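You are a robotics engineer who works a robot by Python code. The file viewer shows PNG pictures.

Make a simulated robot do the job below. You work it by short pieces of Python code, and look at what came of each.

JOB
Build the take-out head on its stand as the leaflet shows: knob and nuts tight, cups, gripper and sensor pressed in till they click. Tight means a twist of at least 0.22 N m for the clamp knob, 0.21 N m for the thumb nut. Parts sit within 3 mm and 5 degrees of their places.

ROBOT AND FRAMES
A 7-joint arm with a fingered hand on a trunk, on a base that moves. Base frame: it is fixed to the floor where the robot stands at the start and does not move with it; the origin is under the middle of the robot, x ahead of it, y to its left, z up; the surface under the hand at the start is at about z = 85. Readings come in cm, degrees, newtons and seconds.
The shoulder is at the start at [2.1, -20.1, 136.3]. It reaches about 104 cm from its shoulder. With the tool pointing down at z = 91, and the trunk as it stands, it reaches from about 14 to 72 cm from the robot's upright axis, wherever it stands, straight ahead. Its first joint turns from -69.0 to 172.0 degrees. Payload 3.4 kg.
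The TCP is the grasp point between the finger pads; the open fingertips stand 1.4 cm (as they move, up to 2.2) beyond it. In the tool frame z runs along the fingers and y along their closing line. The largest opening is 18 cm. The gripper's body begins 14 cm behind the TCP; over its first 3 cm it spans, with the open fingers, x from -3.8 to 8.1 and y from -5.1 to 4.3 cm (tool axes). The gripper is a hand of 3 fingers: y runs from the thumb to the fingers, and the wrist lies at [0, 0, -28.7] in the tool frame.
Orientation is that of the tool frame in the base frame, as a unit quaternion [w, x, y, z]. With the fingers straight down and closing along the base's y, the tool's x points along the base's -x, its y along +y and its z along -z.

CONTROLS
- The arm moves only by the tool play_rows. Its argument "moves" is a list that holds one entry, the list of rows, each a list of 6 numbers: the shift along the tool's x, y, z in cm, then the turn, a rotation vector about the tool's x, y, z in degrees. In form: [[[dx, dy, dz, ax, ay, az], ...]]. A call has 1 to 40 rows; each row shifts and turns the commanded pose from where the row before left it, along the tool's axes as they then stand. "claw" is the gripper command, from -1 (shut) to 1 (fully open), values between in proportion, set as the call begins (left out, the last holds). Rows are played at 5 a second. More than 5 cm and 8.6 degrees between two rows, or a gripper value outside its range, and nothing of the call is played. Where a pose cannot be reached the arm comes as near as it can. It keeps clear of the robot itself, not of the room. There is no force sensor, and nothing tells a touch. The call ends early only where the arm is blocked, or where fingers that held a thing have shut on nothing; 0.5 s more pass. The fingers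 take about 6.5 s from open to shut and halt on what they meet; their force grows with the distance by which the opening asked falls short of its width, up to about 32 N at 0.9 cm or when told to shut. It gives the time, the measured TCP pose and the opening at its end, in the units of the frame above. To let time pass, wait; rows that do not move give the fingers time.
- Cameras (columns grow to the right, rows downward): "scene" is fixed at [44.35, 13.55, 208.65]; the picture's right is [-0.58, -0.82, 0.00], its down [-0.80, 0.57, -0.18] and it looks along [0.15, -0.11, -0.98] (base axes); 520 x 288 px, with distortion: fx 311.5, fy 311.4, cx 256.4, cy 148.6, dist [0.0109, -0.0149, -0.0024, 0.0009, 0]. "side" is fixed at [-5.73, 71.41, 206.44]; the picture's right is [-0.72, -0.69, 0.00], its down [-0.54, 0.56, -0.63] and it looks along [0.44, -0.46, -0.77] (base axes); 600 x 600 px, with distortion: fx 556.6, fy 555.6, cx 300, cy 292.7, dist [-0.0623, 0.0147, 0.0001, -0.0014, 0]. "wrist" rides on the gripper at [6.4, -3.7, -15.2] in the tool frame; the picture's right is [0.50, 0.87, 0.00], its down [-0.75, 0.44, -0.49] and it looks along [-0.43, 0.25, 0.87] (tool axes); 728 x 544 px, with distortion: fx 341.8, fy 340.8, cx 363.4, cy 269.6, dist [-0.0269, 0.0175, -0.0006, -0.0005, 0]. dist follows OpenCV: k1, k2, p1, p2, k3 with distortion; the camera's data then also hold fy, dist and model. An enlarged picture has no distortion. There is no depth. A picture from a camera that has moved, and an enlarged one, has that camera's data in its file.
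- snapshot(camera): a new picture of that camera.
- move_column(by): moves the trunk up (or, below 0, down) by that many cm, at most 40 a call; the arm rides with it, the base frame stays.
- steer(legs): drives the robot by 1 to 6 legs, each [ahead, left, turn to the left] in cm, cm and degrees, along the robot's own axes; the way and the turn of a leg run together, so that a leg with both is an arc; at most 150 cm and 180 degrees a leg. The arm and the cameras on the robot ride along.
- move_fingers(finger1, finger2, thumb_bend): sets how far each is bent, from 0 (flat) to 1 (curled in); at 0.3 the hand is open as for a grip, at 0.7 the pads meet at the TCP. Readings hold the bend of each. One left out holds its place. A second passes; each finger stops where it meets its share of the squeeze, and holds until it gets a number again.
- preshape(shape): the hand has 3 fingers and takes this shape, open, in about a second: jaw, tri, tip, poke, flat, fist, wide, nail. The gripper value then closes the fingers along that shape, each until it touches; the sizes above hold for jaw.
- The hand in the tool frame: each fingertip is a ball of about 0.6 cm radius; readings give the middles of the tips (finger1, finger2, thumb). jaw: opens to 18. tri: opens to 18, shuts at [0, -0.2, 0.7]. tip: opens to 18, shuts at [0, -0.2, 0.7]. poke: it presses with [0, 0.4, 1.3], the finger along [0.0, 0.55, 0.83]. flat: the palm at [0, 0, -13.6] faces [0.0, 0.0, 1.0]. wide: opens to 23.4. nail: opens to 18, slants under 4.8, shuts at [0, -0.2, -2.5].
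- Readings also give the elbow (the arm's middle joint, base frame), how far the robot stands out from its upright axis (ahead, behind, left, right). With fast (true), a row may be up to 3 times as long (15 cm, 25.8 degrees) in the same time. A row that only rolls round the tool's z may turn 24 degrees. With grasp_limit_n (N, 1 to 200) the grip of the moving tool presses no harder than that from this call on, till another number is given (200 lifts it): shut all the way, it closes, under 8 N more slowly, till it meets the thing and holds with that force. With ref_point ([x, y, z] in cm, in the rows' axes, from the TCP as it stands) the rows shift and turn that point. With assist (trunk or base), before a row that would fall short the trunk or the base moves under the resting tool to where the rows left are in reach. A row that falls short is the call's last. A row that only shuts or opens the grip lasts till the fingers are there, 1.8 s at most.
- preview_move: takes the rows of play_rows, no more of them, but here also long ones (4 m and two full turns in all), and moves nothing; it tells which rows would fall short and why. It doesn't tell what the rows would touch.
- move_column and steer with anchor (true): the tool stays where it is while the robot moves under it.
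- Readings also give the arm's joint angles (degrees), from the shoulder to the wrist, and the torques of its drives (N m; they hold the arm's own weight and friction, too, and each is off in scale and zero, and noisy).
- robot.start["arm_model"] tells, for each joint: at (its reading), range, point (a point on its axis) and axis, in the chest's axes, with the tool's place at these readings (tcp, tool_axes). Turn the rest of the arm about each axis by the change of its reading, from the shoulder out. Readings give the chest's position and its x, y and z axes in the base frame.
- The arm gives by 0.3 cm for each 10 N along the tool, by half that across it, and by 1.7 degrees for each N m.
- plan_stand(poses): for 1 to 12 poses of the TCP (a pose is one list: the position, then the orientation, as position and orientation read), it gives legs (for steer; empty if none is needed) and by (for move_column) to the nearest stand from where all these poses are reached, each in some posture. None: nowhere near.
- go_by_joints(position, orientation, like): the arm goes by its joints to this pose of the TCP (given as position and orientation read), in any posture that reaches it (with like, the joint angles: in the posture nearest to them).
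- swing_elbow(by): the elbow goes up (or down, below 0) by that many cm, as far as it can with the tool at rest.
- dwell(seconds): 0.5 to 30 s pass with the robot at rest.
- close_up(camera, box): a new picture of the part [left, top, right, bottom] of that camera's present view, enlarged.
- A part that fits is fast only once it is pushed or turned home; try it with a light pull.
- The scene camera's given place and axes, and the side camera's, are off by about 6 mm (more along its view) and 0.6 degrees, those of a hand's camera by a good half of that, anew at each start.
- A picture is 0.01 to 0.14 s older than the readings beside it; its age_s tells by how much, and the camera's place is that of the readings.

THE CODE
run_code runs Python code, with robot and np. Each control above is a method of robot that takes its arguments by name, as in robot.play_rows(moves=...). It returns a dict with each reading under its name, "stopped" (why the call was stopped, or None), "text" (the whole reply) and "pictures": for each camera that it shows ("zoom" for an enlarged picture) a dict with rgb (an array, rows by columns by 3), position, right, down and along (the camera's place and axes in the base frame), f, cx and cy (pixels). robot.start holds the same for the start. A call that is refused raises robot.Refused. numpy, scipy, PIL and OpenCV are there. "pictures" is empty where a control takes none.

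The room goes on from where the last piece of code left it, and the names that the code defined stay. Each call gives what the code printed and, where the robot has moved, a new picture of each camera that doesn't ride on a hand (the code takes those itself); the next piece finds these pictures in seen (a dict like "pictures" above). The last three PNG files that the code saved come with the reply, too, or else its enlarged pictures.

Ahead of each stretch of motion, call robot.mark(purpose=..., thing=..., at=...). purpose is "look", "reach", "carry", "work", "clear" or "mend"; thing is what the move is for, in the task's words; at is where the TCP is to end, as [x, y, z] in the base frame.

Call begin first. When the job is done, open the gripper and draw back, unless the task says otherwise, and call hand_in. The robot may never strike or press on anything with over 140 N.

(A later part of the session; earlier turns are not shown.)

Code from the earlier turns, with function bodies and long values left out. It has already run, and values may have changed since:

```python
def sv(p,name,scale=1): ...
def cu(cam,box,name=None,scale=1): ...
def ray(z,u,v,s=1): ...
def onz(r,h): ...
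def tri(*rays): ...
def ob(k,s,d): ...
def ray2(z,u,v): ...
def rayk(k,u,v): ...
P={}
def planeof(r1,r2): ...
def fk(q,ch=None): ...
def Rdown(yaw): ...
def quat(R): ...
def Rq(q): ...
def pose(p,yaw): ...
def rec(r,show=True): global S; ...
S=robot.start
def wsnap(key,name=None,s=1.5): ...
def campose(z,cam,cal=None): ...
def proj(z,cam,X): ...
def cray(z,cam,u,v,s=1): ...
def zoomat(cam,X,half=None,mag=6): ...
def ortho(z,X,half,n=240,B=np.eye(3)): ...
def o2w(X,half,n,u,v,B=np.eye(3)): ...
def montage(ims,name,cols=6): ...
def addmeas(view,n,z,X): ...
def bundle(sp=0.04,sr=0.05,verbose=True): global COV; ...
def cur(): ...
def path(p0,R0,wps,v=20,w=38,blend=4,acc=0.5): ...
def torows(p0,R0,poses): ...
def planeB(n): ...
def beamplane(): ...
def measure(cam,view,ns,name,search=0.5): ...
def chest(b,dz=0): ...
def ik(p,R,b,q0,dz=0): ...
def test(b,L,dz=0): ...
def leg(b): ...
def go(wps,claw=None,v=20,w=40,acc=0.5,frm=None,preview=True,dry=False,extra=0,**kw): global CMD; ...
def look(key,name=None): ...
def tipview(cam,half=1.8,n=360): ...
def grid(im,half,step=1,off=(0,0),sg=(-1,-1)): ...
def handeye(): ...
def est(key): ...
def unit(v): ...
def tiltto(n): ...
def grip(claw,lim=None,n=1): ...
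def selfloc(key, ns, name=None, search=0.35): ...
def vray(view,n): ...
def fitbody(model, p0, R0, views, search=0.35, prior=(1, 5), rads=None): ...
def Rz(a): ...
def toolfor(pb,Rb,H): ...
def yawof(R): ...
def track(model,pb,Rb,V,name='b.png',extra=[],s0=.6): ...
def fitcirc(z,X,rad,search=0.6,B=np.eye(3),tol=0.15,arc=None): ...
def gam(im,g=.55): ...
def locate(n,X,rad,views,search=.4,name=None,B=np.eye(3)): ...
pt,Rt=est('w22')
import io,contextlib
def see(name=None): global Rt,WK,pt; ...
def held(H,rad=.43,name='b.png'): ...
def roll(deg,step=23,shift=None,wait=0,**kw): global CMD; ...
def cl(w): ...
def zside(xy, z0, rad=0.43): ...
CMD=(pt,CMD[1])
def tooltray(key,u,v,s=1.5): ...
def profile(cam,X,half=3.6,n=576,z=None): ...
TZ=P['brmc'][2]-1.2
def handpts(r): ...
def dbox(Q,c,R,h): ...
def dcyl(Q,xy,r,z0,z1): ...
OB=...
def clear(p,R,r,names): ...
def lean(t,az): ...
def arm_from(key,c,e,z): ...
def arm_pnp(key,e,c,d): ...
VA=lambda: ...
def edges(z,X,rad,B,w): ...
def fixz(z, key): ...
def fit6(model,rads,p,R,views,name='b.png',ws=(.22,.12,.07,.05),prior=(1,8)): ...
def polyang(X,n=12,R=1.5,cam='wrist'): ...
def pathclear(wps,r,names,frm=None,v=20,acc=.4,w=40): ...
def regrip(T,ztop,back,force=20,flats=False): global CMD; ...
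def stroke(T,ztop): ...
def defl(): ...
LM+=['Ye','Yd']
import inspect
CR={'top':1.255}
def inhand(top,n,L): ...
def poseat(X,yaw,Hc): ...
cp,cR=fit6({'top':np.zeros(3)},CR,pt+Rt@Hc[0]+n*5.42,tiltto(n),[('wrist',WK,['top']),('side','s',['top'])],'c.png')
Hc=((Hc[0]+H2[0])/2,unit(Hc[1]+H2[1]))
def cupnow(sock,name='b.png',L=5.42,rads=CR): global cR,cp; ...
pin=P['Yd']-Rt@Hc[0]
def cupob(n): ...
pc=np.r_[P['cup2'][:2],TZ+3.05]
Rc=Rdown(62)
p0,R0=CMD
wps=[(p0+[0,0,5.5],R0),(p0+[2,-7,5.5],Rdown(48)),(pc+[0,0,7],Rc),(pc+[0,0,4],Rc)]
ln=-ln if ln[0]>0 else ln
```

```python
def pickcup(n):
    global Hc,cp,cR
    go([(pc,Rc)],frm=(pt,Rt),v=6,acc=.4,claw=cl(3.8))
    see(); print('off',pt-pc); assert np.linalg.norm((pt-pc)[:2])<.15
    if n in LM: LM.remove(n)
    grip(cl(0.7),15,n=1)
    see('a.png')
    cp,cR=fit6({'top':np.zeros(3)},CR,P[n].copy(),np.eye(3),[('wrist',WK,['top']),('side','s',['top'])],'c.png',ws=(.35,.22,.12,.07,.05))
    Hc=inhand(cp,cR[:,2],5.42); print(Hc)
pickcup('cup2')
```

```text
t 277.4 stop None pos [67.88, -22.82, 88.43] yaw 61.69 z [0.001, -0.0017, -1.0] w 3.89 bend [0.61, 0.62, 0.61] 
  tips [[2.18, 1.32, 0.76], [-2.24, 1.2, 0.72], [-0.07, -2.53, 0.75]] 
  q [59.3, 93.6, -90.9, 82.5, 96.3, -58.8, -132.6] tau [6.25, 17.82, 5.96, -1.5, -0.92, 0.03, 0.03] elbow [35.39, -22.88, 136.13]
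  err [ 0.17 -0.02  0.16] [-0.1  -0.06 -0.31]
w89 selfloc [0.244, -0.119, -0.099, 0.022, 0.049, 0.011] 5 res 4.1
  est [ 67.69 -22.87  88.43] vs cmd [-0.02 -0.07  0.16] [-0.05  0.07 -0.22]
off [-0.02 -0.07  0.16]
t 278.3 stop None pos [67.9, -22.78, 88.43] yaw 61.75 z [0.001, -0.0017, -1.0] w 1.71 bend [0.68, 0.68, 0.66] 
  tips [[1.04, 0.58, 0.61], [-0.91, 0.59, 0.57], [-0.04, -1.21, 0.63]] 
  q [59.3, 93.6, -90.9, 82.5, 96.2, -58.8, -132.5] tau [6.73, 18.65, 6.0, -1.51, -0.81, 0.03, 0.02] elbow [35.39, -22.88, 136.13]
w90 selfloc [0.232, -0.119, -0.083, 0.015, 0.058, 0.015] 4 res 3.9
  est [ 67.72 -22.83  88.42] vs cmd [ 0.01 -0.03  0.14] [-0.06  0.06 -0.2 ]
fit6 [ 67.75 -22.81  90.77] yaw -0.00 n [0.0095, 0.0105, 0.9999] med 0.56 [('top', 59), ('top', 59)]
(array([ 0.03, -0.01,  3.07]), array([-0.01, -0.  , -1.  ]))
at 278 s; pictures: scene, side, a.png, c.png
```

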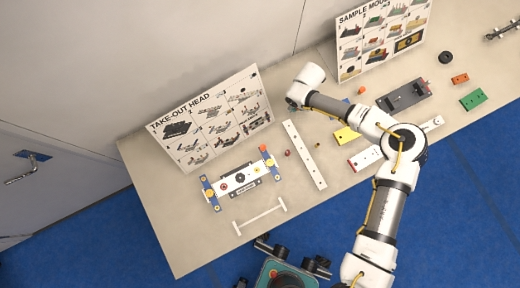

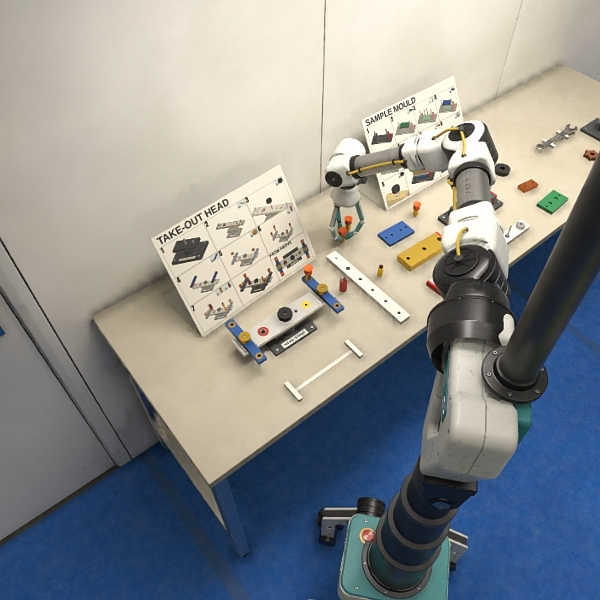

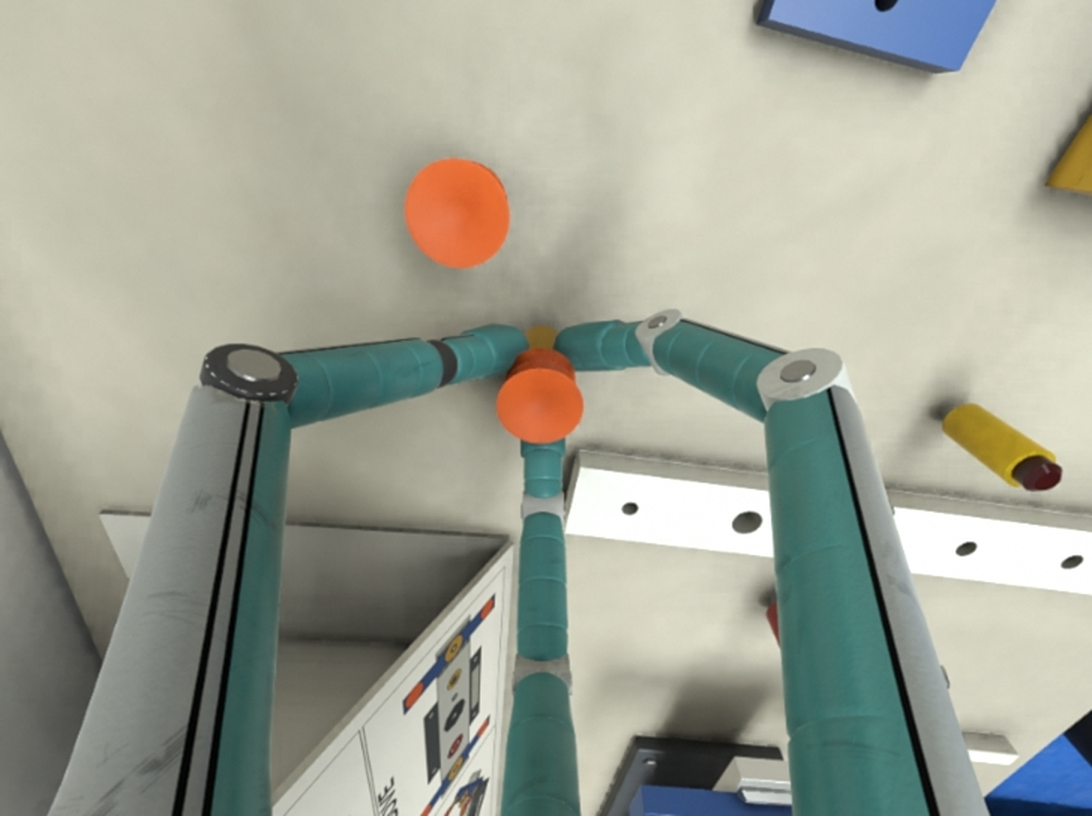

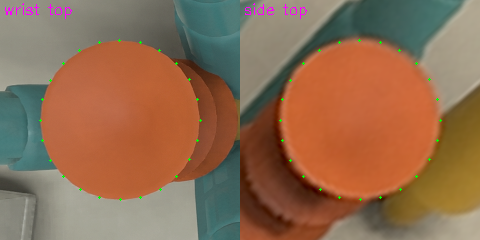

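```python
_hp=handpts; HELD=[None]
def handpts(r):
    Q,rad=_hp(r)
    if HELD[0] is not None:
        Q=np.vstack([Q]+[Hc[0]+Hc[1]*h for h in(.4,1.6)]); rad=np.r_[rad,.5,HELD[0]+.2]
    return Q,rad
HELD[0]=.8
p2,R2=poseat(P['Rd']+[0,0,.6],56,Hc)
wps=[(pt+[0,.5,4],Rt),(np.array([66.2,-8,100.5]),Rt),(p2+[.1,-2,2.5],R2),(p2+[0,0,1],R2),(p2,R2)]
V=[14,22,22,12,5]
assert pathclear(wps,1.1,[n for n in OB if n!='cup2'],v=V,acc=.5)>.4
robot.mark(purpose='carry',thing='suction cup',at=[float(x) for x in p2-[0,0,1.6]])
go(wps,frm=(pt,Rt),v=V,acc=.5)
LM.remove('Rd')
see('a.png'); cupnow('Rd')
```

```text
clear {'armR': 0.55, 'nutR': 2.95, 'cup1': 2.88, 'cup3': 1.46}
t 283.1 stop None pos [64.7, 23.78, 96.17] yaw 56.05 z [0.0121, 0.0155, -0.9998] w 1.69 bend [0.68, 0.68, 0.66] 
  tips [[0.91, 0.57, 0.55], [-0.91, 0.59, 0.57], [-0.04, -1.21, 0.63]] 
  q [70.3, 64.4, -82.5, 111.5, 77.4, -82.5, -66.9] tau [16.53, 7.83, 7.18, 0.63, -0.9, 0.04, -0.1] elbow [47.54, -9.15, 129.96]
  err [ 0.17 -0.23  0.04] [ 0.4  -0.16  0.05]
w91 selfloc [0.075, -0.046, -0.078, 0.017, 0.038, -0.005] 2 res 1.3
  est [64.61 23.87 96.2 ] vs cmd [ 0.08 -0.15  0.08] [ 0.38 -0.04  0.13]
fit6 [64.65 23.95 98.45] yaw 0.18 n [-0.0132, -0.0012, 0.9999] med 0.56 [('top', 60), ('top', 55)]
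tip-sock [ 0.18 -0.05  0.57] top-sock [ 0.1  -0.06  5.99] (array([-0.08, -0.04,  3.17]), array([-0.01,  0.01, -1.  ]))
at 283 s; pictures: scene, side, a.png, c.png, b.png
```

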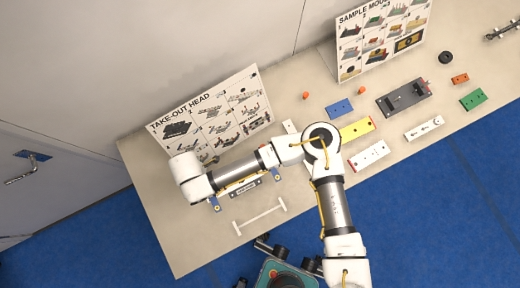

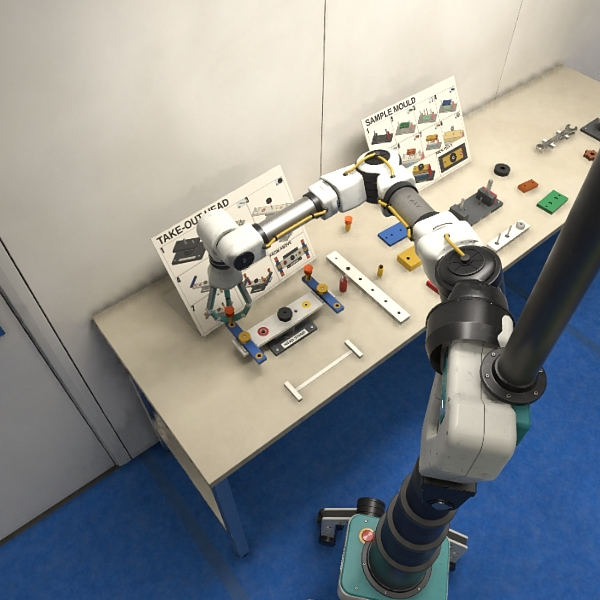

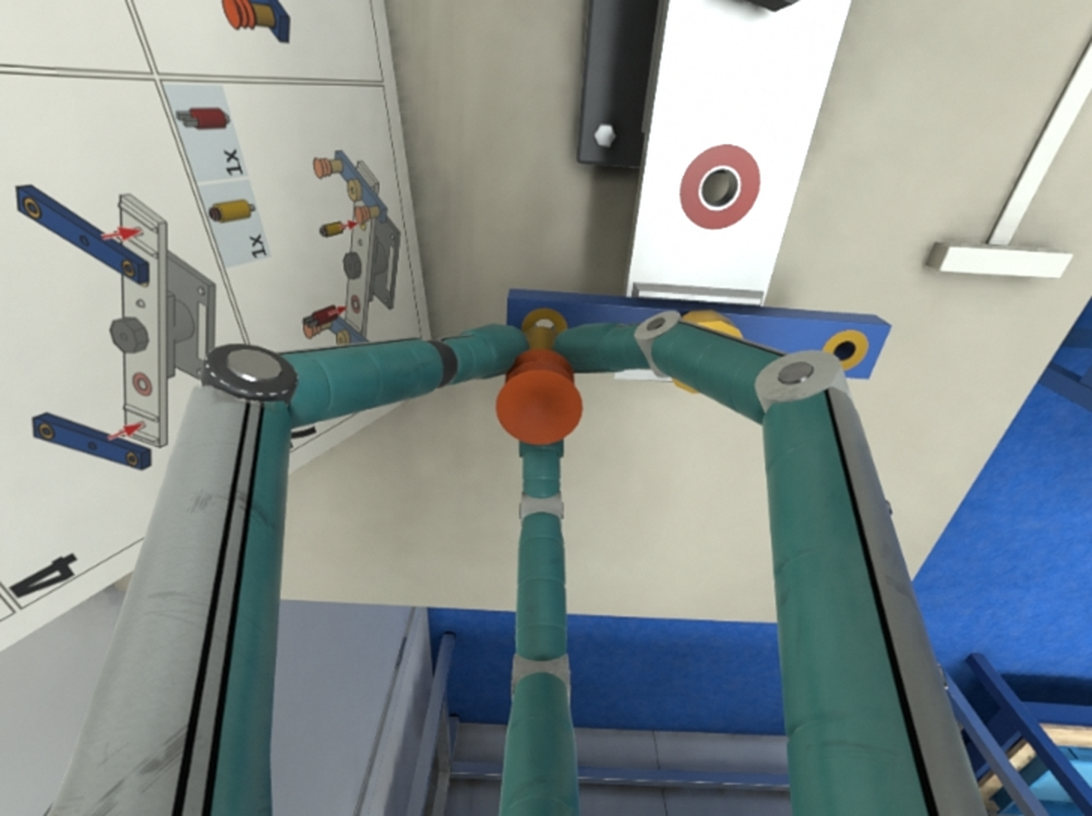

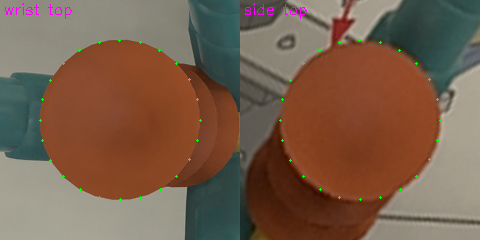

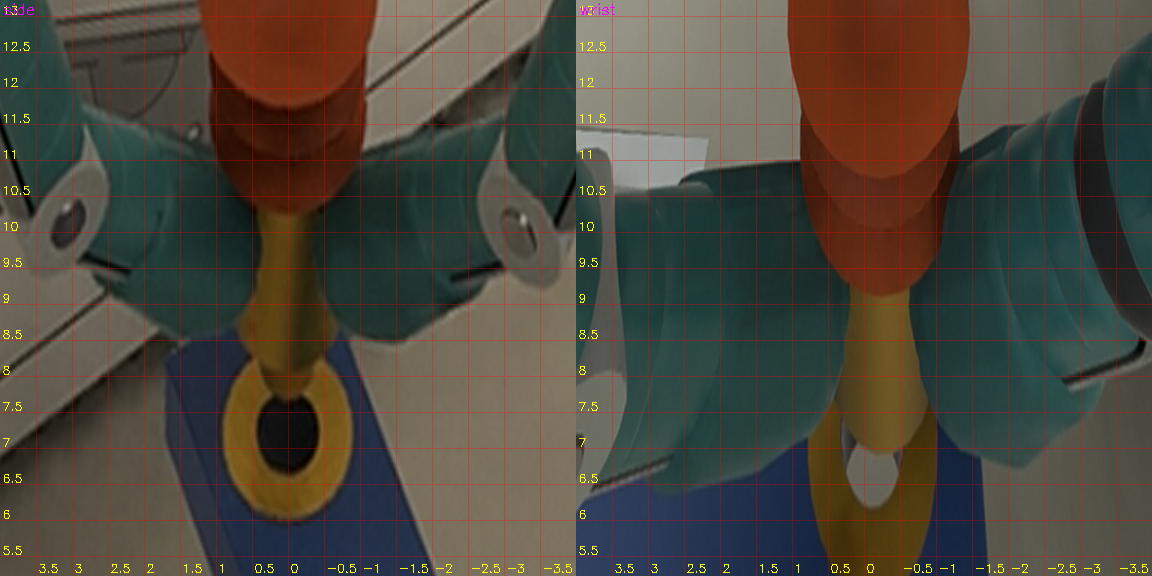

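```python
def insert(sock,off,depth=.6):
    global Hc,pin
    Hc=(Rt.T@(P[sock]+off-pt),unit(Rt.T@(cp-P[sock]-off)))
    pin=pt-np.array(off)
    go([(pin+[0,0,min(.3,off[2]*.6)],Rt),(pin-[0,0,depth],Rt)],frm=(pt,Rt),v=1.5,acc=.2)
    see()
insert('Rd',[.14,-.07,.57]); cupnow('Rd')
```

```text
t 284.3 stop None pos [64.42, 24.02, 94.99] yaw 56.05 z [0.0121, 0.0155, -0.9998] w 1.71 bend [0.68, 0.68, 0.66] 
  tips [[0.91, 0.57, 0.55], [-0.91, 0.59, 0.57], [-0.04, -1.21, 0.63]] 
  q [69.2, 64.0, -82.9, 111.2, 76.3, -81.5, -66.6] tau [16.12, 6.41, 6.38, 1.34, -0.62, 0.04, 0.01] elbow [47.54, -8.67, 129.48]
  err [-0.05  0.08 -0.04] [ 0.02 -0.13 -0.08]
w92 selfloc [-0.009, -0.099, -0.082, 0.028, 0.008, -0.006] 2 res 1.7
  est [64.4  24.   95.07] vs cmd [-0.07  0.06  0.03] [ 0.02 -0.16 -0.03]
fit6 [64.38 24.06 97.35] yaw -0.04 n [-0.0382, 0.0027, 0.9993] med 0.45 [('top', 60), ('top', 58)]
tip-sock [ 0.04  0.04 -0.53] top-sock [-0.17  0.05  4.89] (array([-0.08, -0.12,  3.14]), array([-0.  ,  0.03, -1.  ]))
at 284 s; pictures: scene, side, c.png, b.png
```

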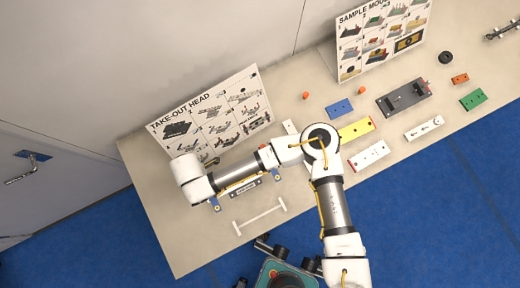

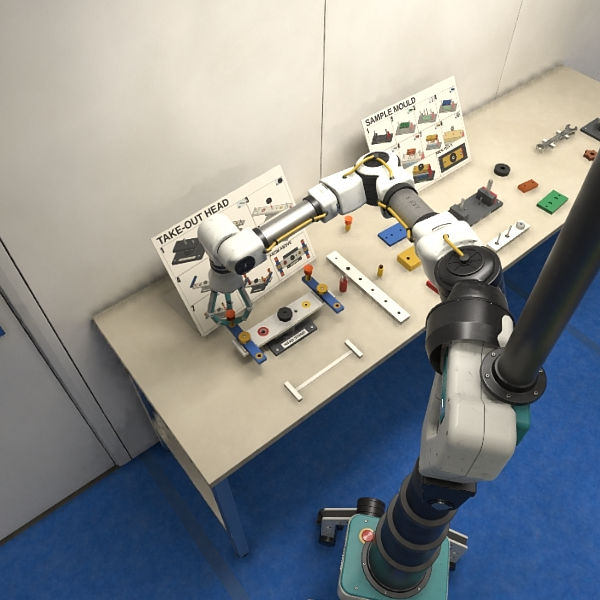

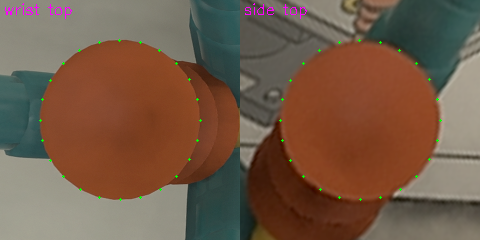

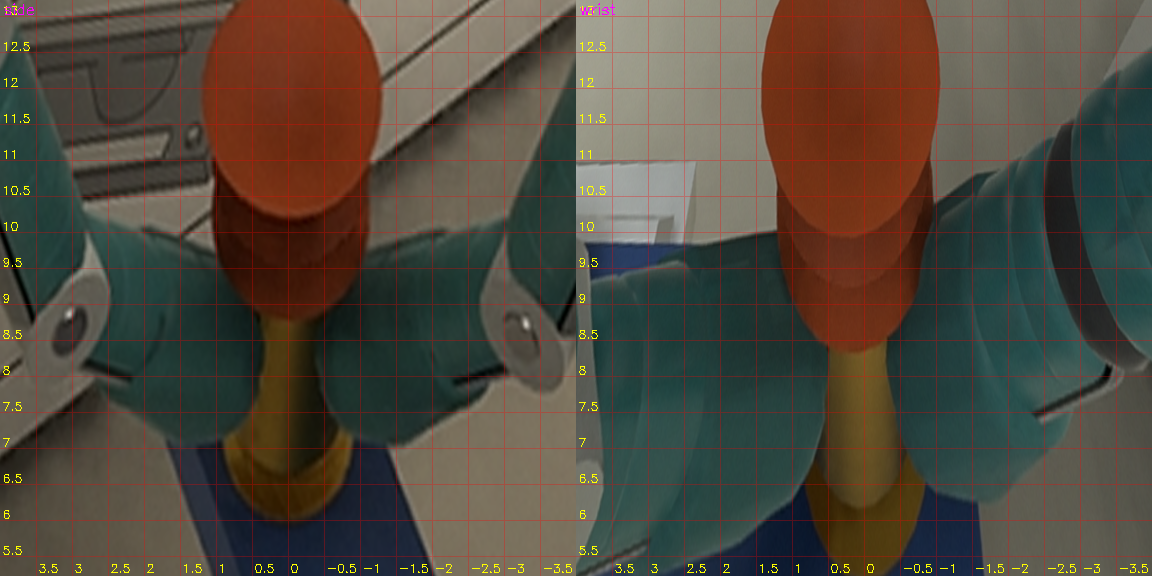

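```python
def presspull(sock,thing='suction cup',home=4.36,L=5.42,rads=CR,w=.6):
    global pin
    pin=pin+np.r_[-(cp-P[sock])[:2]*.45,0]
    robot.mark(purpose='work',thing=thing,at=[float(x) for x in pin-[0,0,1.0]])
    tau0=np.array(S['joint torques'])
    go([(pin-[0,0,1.75],CMD[1])],v=1.2,acc=.2,claw=cl(w),grasp_limit_n=30)
    see(); cupnow(sock,'a.png',L,rads); print('dtau',np.array(S['joint torques'])-tau0); z1=cp[2]
    assert cp[2]-P[sock][2]<home+.08
    go([(pin-[0,0,.92],CMD[1])],v=1.5,acc=.2)
    see(); cupnow(sock,'b.png',L,rads); print('dtau',np.array(S['joint torques'])-tau0,'rise',cp[2]-z1)
presspull('Rd')
```

```text
t 285.6 stop None pos [64.62, 23.83, 94.3] yaw 56.05 z [0.0139, 0.0165, -0.9998] w 1.76 bend [0.69, 0.68, 0.66] 
  tips [[0.91, 0.57, 0.55], [-0.9, 0.61, 0.55], [-0.02, -0.98, 0.51]] 
  q [68.4, 63.7, -83.1, 110.4, 75.8, -80.6, -67.1] tau [13.36, 6.06, 5.42, 0.17, -0.74, 0.31, -0.08] elbow [47.53, -8.49, 129.28]
  err [ 0.07 -0.08  0.42] [ 0.07 -0.23 -0.08]
w93 selfloc [-0.003, 0.04, -0.056, -0.012, 0.008, 0.015] 2 res 0.9
  est [64.54 23.94 94.35] vs cmd [-0.01  0.03  0.47] [ 0.14 -0.2  -0.07]
fit6 [64.5  24.05 96.71] yaw 0.48 n [-0.018, 0.0034, 0.9998] med 0.54 [('top', 60), ('top', 59)]
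tip-sock [ 0.05  0.02 -1.17] top-sock [-0.04  0.04  4.25] (array([-0.04,  0.  ,  3.06]), array([-0.01,  0.02, -1.  ]))
dtau [-2.76 -0.35 -0.96 -1.17 -0.12  0.27 -0.09]
t 286.7 stop None pos [64.58, 23.84, 94.5] yaw 56.11 z [0.0077, 0.0154, -0.9999] w 1.76 bend [0.69, 0.68, 0.66] 
  tips [[0.73, 0.57, 0.59], [-1.02, 0.77, 0.55], [-0.05, -1.1, 0.49]] 
  q [68.6, 63.9, -82.9, 110.8, 76.0, -81.0, -66.9] tau [19.05, 8.84, 7.88, 1.45, -1.06, -0.21, 0.07] elbow [47.43, -9.07, 129.18]
  err [ 0.03 -0.07 -0.21] [ 0.01  0.13 -0.02]
w94 selfloc [0.04, -0.094, 0.045, 0.031, -0.007, -0.001] 2 res 1.6
  est [64.52 23.93 94.45] vs cmd [-0.03  0.02 -0.26] [-0.01  0.13 -0.02]
fit6 [64.53 24.05 96.71] yaw -0.06 n [-0.0143, -0.0034, 0.9999] med 0.68 [('top', 60), ('top', 55)]
tip-sock [ 0.06  0.07 -1.17] top-sock [-0.01  0.05  4.25] (array([-0.12,  0.  ,  3.16]), array([-0.01,  0.01, -1.  ]))
dtau [ 2.93  2.43  1.5   0.11 -0.44 -0.25  0.06] rise 0.0008295308319077321
at 287 s; pictures: scene, side, a.png, c.png, b.png
```

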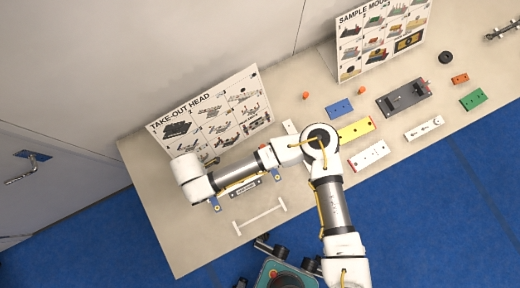

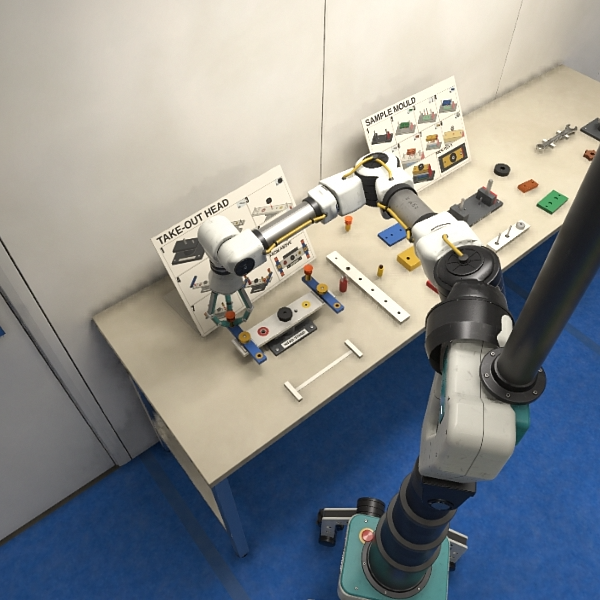

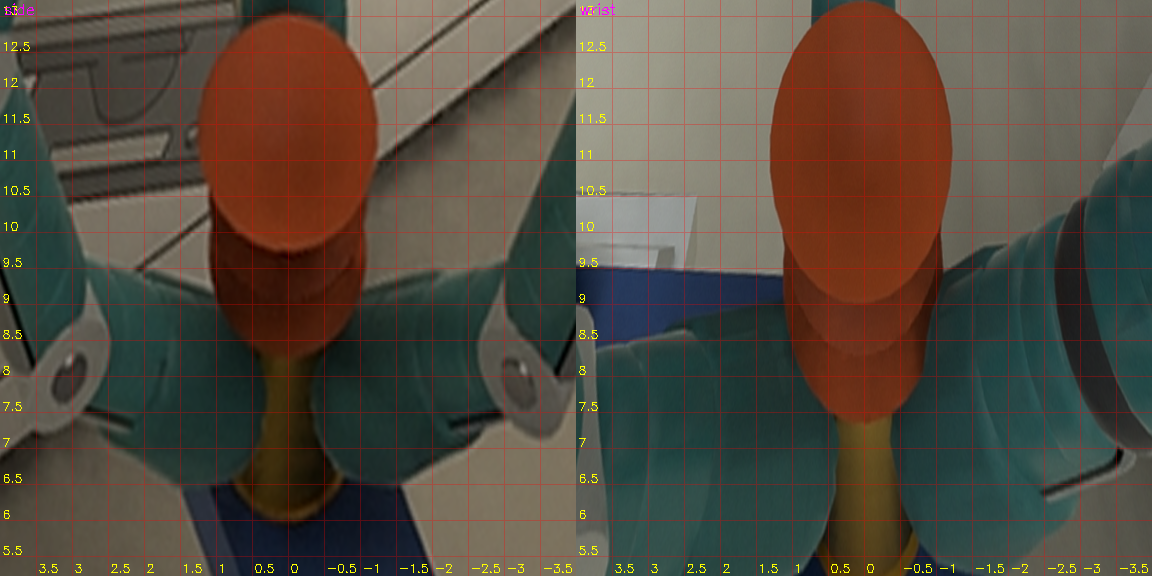

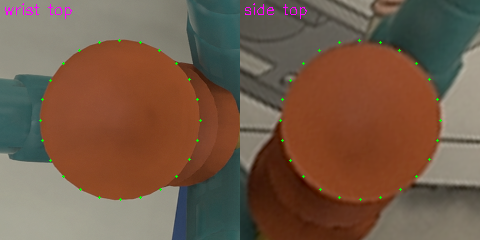

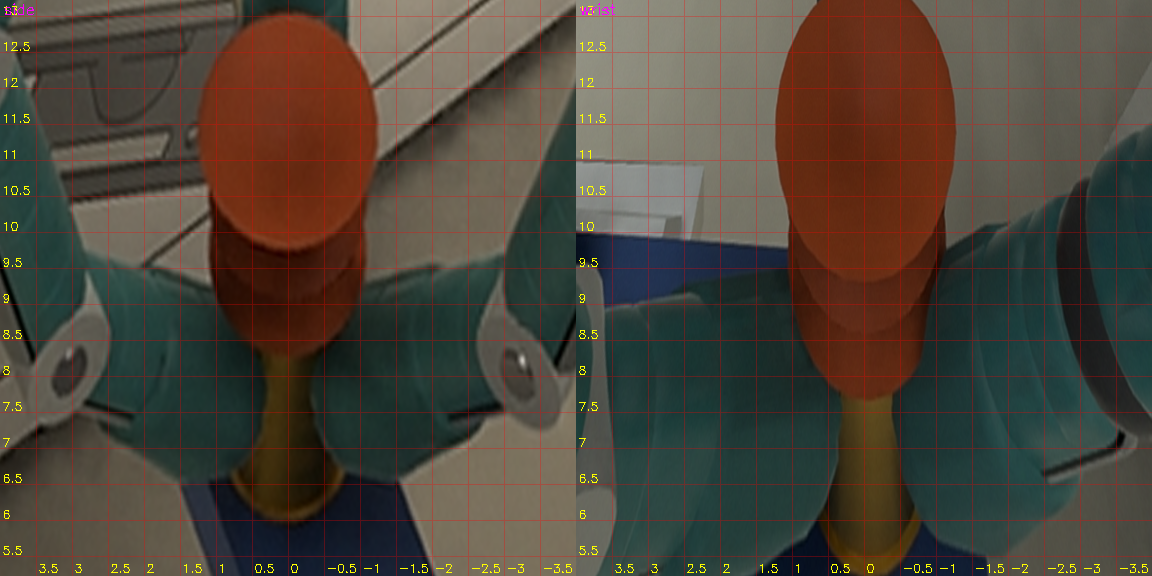

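```python
P['cup2']=cp.copy(); LM.append('cup2'); HELD[0]=None
pc=np.r_[P['cup3'][:2],TZ+3.0]; Rc=Rdown(37)
p0,R0=CMD
wps=[(p0+[0,0,5.5],R0),(np.array([66,-5,100.8]),Rdown(45)),(np.array([67.5,-18,98.5]),Rdown(40)),(pc+[0,0,7],Rc),(pc+[0,0,4],Rc)]
V=[10,22,22,20,10]
assert pathclear(wps,2.8,list(OB),frm=CMD,v=V,acc=.4)>.5
go(wps,v=V,acc=.4,dry=True)
robot.mark(purpose='clear',thing='suction cup',at=[float(x) for x in CMD[0]+[0,0,5]])
grip(cl(4.4),n=1)
robot.mark(purpose='reach',thing='suction cup',at=[float(x) for x in pc])
go(wps,v=V,acc=.4)
see('a.png')
X,ims=locate('_c',P['cup3'],1.255,[('wrist',WK),('side','s')],name='b.png'); print(P['cup3'])
```

```text
clear {'beam': 1.98, 'sA': 2.77, 'armR': 1.13, 'nutR': 1.67, 'cup1': 2.62, 'cup2': 0.72, 'cup3': 1.1}
19 every row is in reach
fingertips at the last pose, as now bent (base frame): [[68.7, -27.9, 91.7], [70.2, -26.9, 91.7], [70.4, -28.8, 91.9]]
t 288.0 stop None pos [64.52, 23.88, 94.69] yaw 56.05 z [0.0121, 0.0155, -0.9998] w 4.46 bend [0.61, 0.61, 0.6] 
  tips [[2.39, 1.4, 0.67], [-2.42, 1.37, 0.72], [-0.06, -2.73, 0.67]] 
  q [68.7, 63.9, -82.8, 110.9, 76.0, -81.2, -66.8] tau [16.61, 7.34, 6.9, 0.59, -0.93, 0.07, -0.06] elbow [47.37, -8.6, 129.5]
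t 292.7 stop None pos [69.76, -28.0, 92.24] yaw 37.09 z [0.0025, -0.0013, -1.0] w 4.48 bend [0.61, 0.6, 0.6] 
  tips [[2.39, 1.4, 0.67], [-2.42, 1.37, 0.72], [-0.06, -2.73, 0.67]] 
  q [59.5, 93.6, -85.4, 72.8, 99.4, -65.4, -117.8] tau [6.63, 19.14, 5.81, -1.74, -0.96, -0.05, 0.09] elbow [35.25, -22.43, 135.76]
  err [-0.07 -0.03  0.02] [-0.07 -0.15  0.09]
w95 selfloc [0.053, 0.026, 0.012, -0.008, 0.011, -0.011] 3 res 0.9
  est [ 69.65 -28.08  92.35] vs cmd [-0.19 -0.11  0.13] [-0.35 -0.22  0.15]
_c [ 69.83 -27.97  90.64] [0.0012527500495263994, 0.0012527500495393912]
[ 69.83 -27.97  90.64]
at 293 s; pictures: scene, side, a.png, b.png
```

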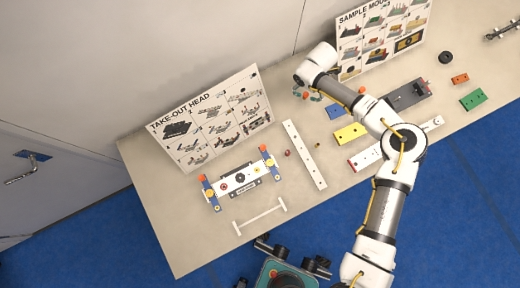

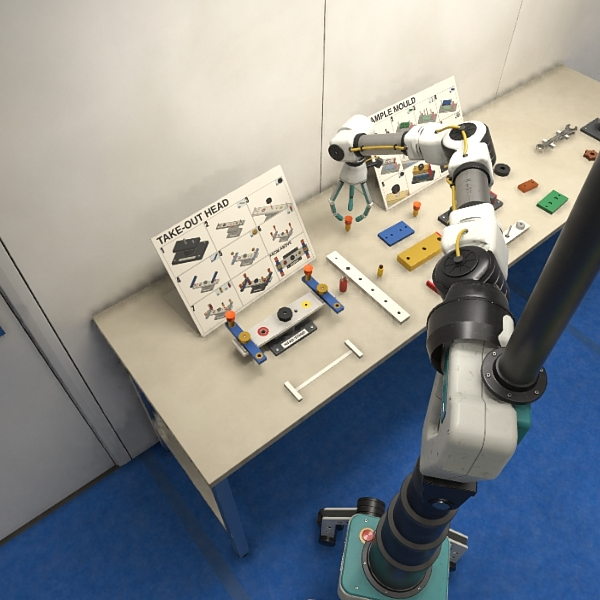

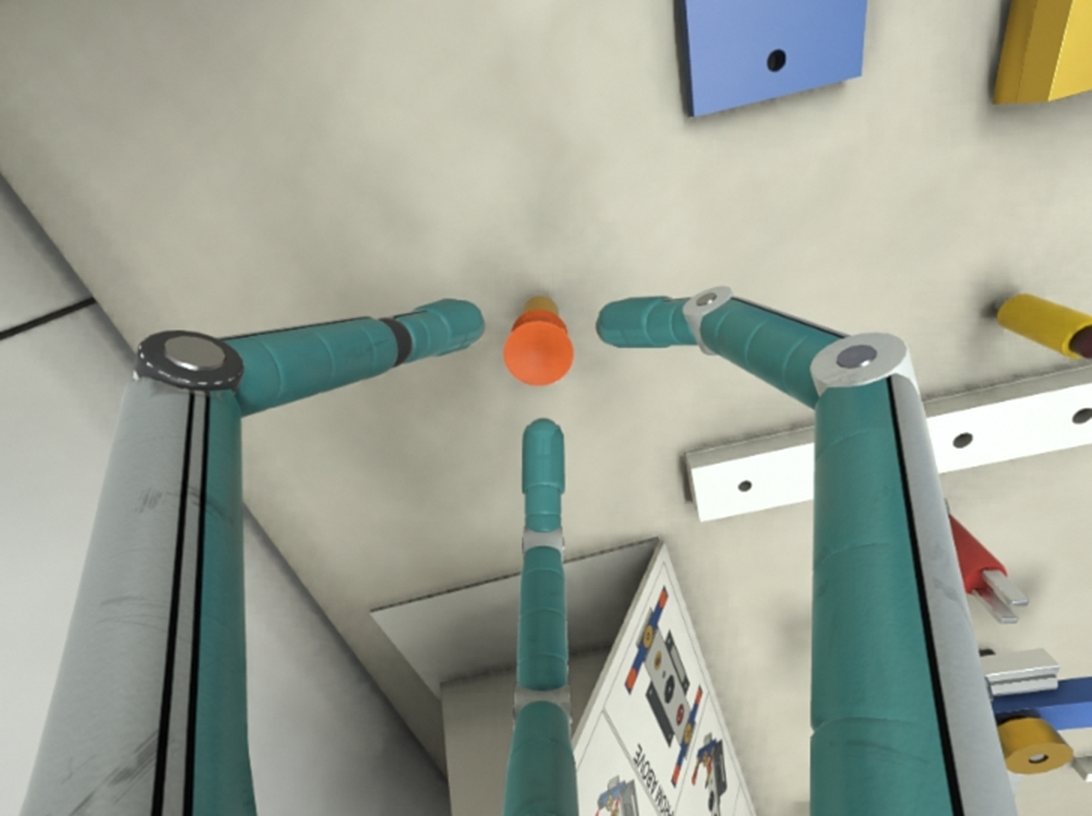

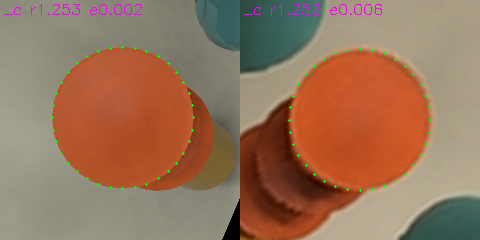

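```python
pt=CMD[0]+.7*(pt-CMD[0])
pickcup('cup3')
```

```text
t 294.4 stop None pos [69.89, -27.83, 88.18] yaw 36.62 z [-0.0044, 0.0006, -1.0] w 3.88 bend [0.62, 0.62, 0.61] 
  tips [[2.2, 1.16, 0.67], [-2.18, 1.18, 0.74], [0.02, -2.45, 0.71]] 
  q [56.6, 89.5, -87.5, 68.0, 102.2, -61.4, -119.3] tau [7.05, 20.46, 5.4, -2.09, -0.78, 0.06, -0.01] elbow [36.98, -21.63, 134.21]
  err [ 0.06  0.14 -0.04] [ 0.04  0.25 -0.38]
w96 selfloc [0.064, -0.027, 0.003, 0.021, 0.016, -0.048] 2 res 1.1
  est [ 69.79 -27.75  88.27] vs cmd [-0.04  0.22  0.04] [ 0.09  0.35 -0.35]
off [-0.04  0.22  0.04]
Traceback (most recent call last):
  File "code100", line 2, in <module>
    pickcup('cup3')
    ~~~~~~~^^^^^^^^
  File "code95", line 4, in pickcup
    see(); print('off',pt-pc); assert np.linalg.norm((pt-pc)[:2])<.15
                                      ^^^^^^^^^^^^^^^^^^^^^^^^^^^^^^^
AssertionError
at 294 s; pictures: scene, side, 2144_zoom.png, 2145_zoom.png, 2146_zoom.png
```

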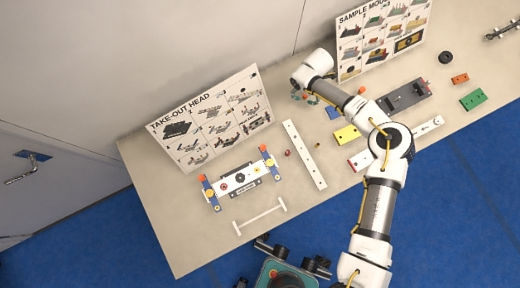

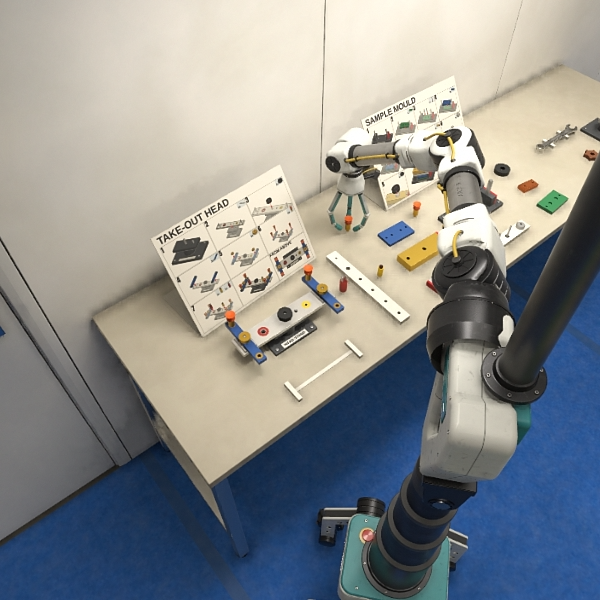

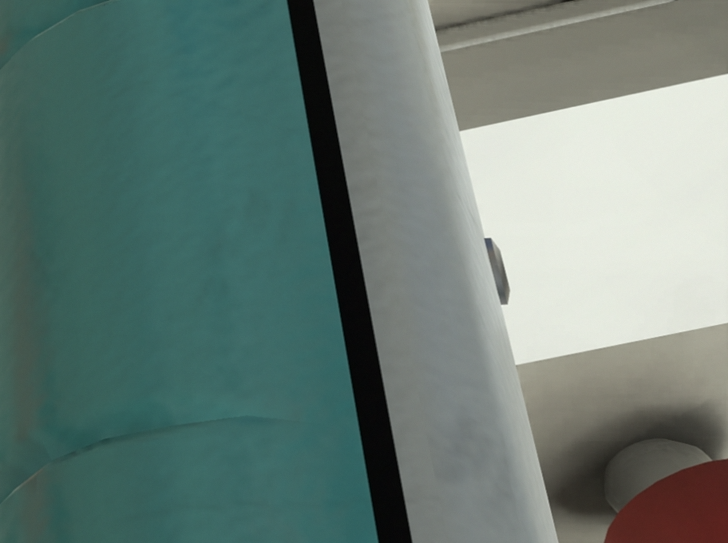

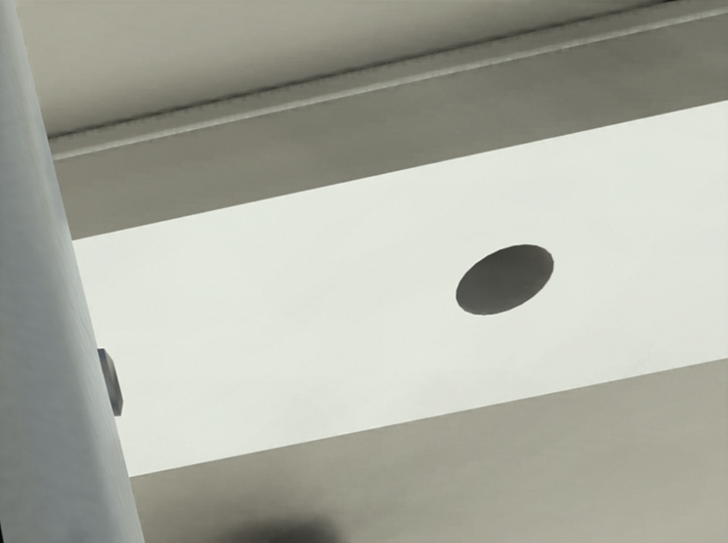

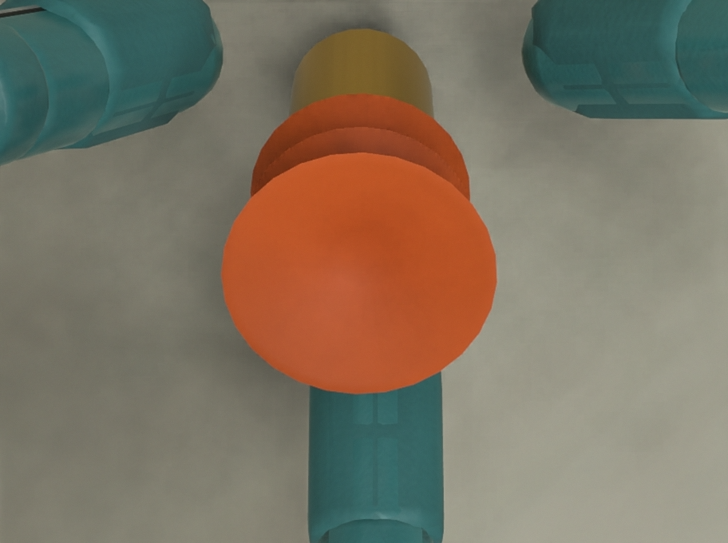

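```python
def closeon(n,w=.7,lim=15,L=5.42,rads=CR):
    global Hc,cp,cR,CMD
    d=-.7*(pt-pc); d[2]=0
    if np.linalg.norm(d)<.06: d*=0
    if n in LM: LM.remove(n)
    rec(robot.play_rows(moves=[[[float(x) for x in np.r_[Rt.T@d,0,0,0]]]+[[0.]*6]*(4 if d.any() else 0)],claw=float(cl(w)),grasp_limit_n=lim))
    see('a.png')
    cp,cR=fit6({'top':np.zeros(3)},rads,P[n].copy(),np.eye(3),[('wrist',WK,['top']),('side','s',['top'])],'c.png',ws=(.35,.22,.12,.07,.05))
    Hc=inhand(cp,cR[:,2],L); print(Hc)
closeon('cup3')
```

```text
t 295.4 stop None pos [69.88, -27.88, 88.2] yaw 36.62 z [-0.0051, 0.0025, -1.0] w 1.55 bend [0.68, 0.68, 0.67] 
  tips [[1.02, 0.58, 0.59], [-1.07, 0.63, 0.54], [0.03, -1.03, 0.67]] 
  q [56.5, 89.6, -87.5, 68.0, 102.3, -61.3, -119.5] tau [7.27, 20.72, 5.08, -1.95, -0.85, 0.01, 0.02] elbow [36.85, -21.63, 134.27]
w97 selfloc [0.023, -0.009, -0.003, 0.003, 0.008, -0.001] 2 res 0.4
  est [ 69.75 -27.95  88.23] vs cmd [-0.08  0.02  0.  ] [ 0.09  0.42 -0.39]
fit6 [ 69.64 -27.81  90.51] yaw 0.11 n [-0.0655, 0.066, 0.9957] med 0.35 [('top', 29), ('top', 57)]
(array([-0.08, -0.33,  3.11]), array([ 0.02,  0.1 , -1.  ]))
at 295 s; pictures: scene, side, a.png, c.png
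```

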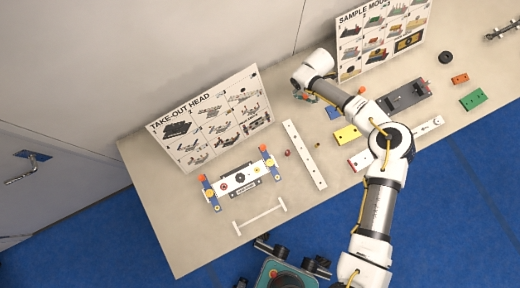

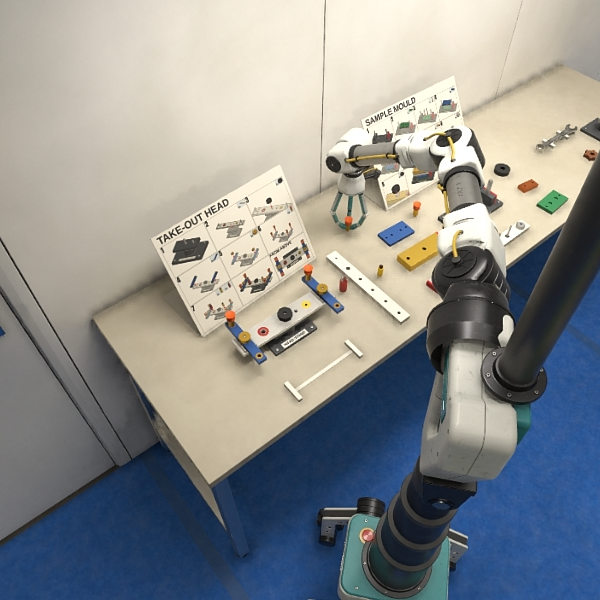

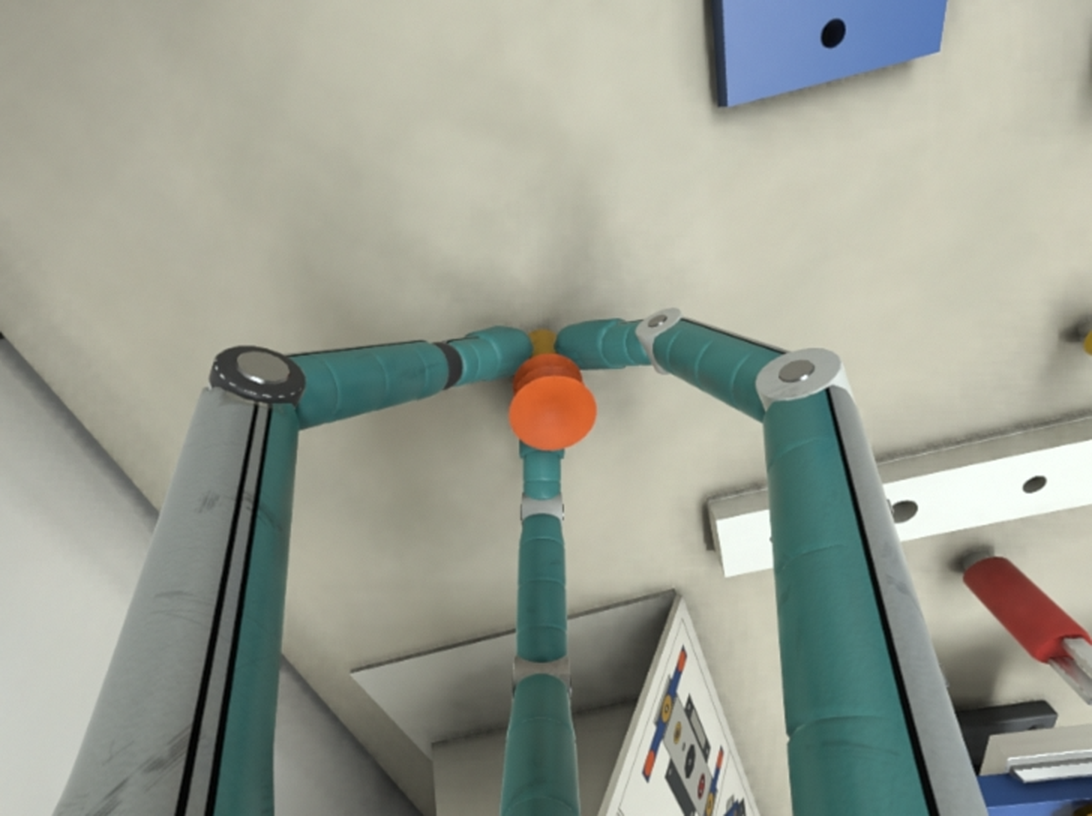

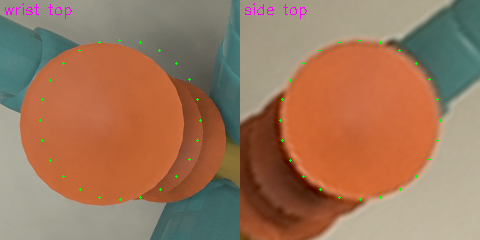

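```python
def fittop(L=5.42,rads=CR,g=2.35):
    c=pt+Rt@[0,0,.6]; best=None
    for dx,dy in((0,0),(0,.1),(-.09,-.05),(.09,-.05),(-.09,.05)):
        n=Rt@unit(np.array([dx,dy,-1.]))
        with contextlib.redirect_stdout(io.StringIO()) as f:
            p,R=fit6({'top':np.zeros(3)},rads,c+n*(L-g),tiltto(n),[('wrist',WK,['top']),('side','s',['top'])],None)
        t=f.getvalue(); cnt=sum(k for _,k in eval(t[t.rindex('[('):])); med=float(t.split('med ')[1].split()[0])
        if best is None or cnt-20*med>best[0]: best=(cnt-20*med,p,R)
        if cnt>=112 and med<.9: break
    return fit6({'top':np.zeros(3)},rads,best[1],best[2],[('wrist',WK,['top']),('side','s',['top'])],'c.png',ws=(.1,.05))
cp,cR=fittop(); Hc=inhand(cp,cR[:,2],5.42); print(Hc)
HELD[0]=.8
p2,R2=poseat(P['Re']+[0,0,.6],52,Hc)
wps=[(pt+[-.5,1,4],Rt),(np.array([59.5,-7,101.5]),Rdown(42)),(p2+[.3,-3,3],R2),(p2+[0,0,1],R2),(p2,R2)]
V=[14,22,22,12,5]
pathclear(wps,1.1,[n for n in OB if n!='cup3'],v=V,acc=.5)
go(wps,frm=(pt,Rt),v=V,acc=.5,dry=True)
```

```text
fit6 [ 69.53 -27.65  90.7 ] yaw 0.65 n [-0.0625, 0.0588, 0.9963] med 0.31 [('top', 60), ('top', 58)]
(array([-0.1 , -0.1 ,  2.92]), array([ 0.02,  0.09, -1.  ]))
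clear {'armR': 0.53, 'nutR': 2.56, 'cup1': 1.82}
19 every row is in reach
fingertips at the last pose, as now bent (base frame): [[51.7, 25.1, 95.4], [53.0, 26.7, 95.4], [53.6, 24.9, 95.3]]
at 295 s; pictures: scene, side, c.png
```

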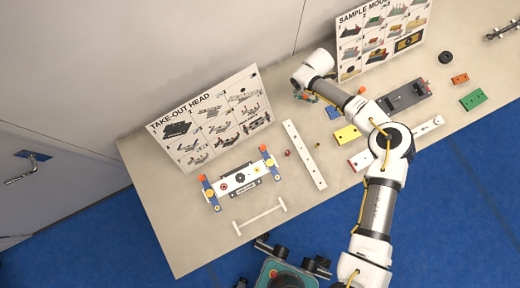

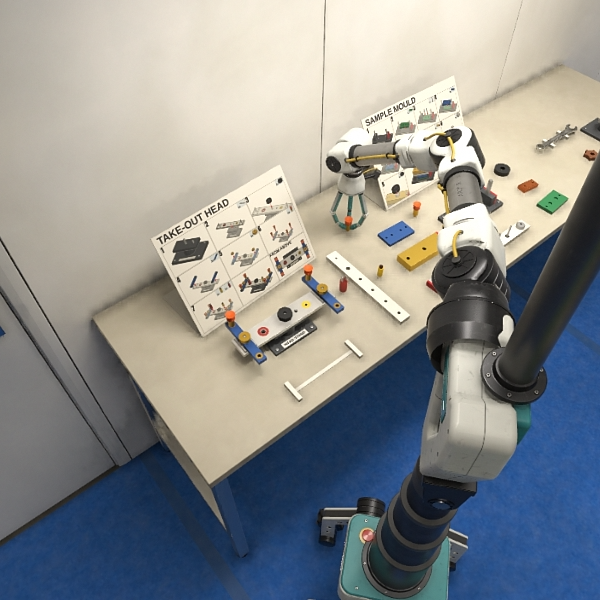

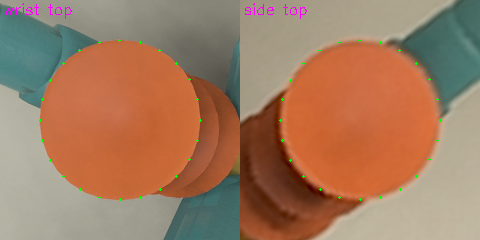

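```python
robot.mark(purpose='carry',thing='suction cup',at=[float(x) for x in p2-[0,0,1.6]])
go(wps,frm=(pt,Rt),v=V,acc=.5)
LM.remove('Re')
see('a.png'); cupnow('Re')
```

```text
t 300.2 stop None pos [52.67, 25.6, 95.86] yaw 51.97 z [-0.0782, 0.0463, -0.9959] w 1.51 bend [0.68, 0.68, 0.67] 
  tips [[1.02, 0.58, 0.59], [-1.03, 0.69, 0.63], [0.03, -1.03, 0.67]] 
  q [61.5, 67.1, -75.8, 128.0, 77.9, -84.5, -50.6] tau [14.03, 9.9, 6.21, 1.25, -0.97, 0.09, -0.11] elbow [46.04, -10.9, 128.25]
  err [-0.1   0.05 -0.09] [ 0.38 -0.29 -0.02]
w98 selfloc [0.02, -0.073, -0.038, 0.124, 0.018, -0.131] 2 res 2.2
  est [52.66 25.57 95.89] vs cmd [-0.11  0.02 -0.06] [ 0.15 -0.39  0.16]
fit6 [52.49 25.69 98.46] yaw 0.10 n [-0.0076, -0.0042, 1.0] med 0.86 [('top', 59), ('top', 59)]
tip-sock [-0.13  0.04  0.61] top-sock [-0.17  0.01  6.03] (array([-0.08, -0.06,  2.86]), array([ 0.02,  0.09, -1.  ]))
at 300 s; pictures: scene, side, a.png, c.png, b.png
```

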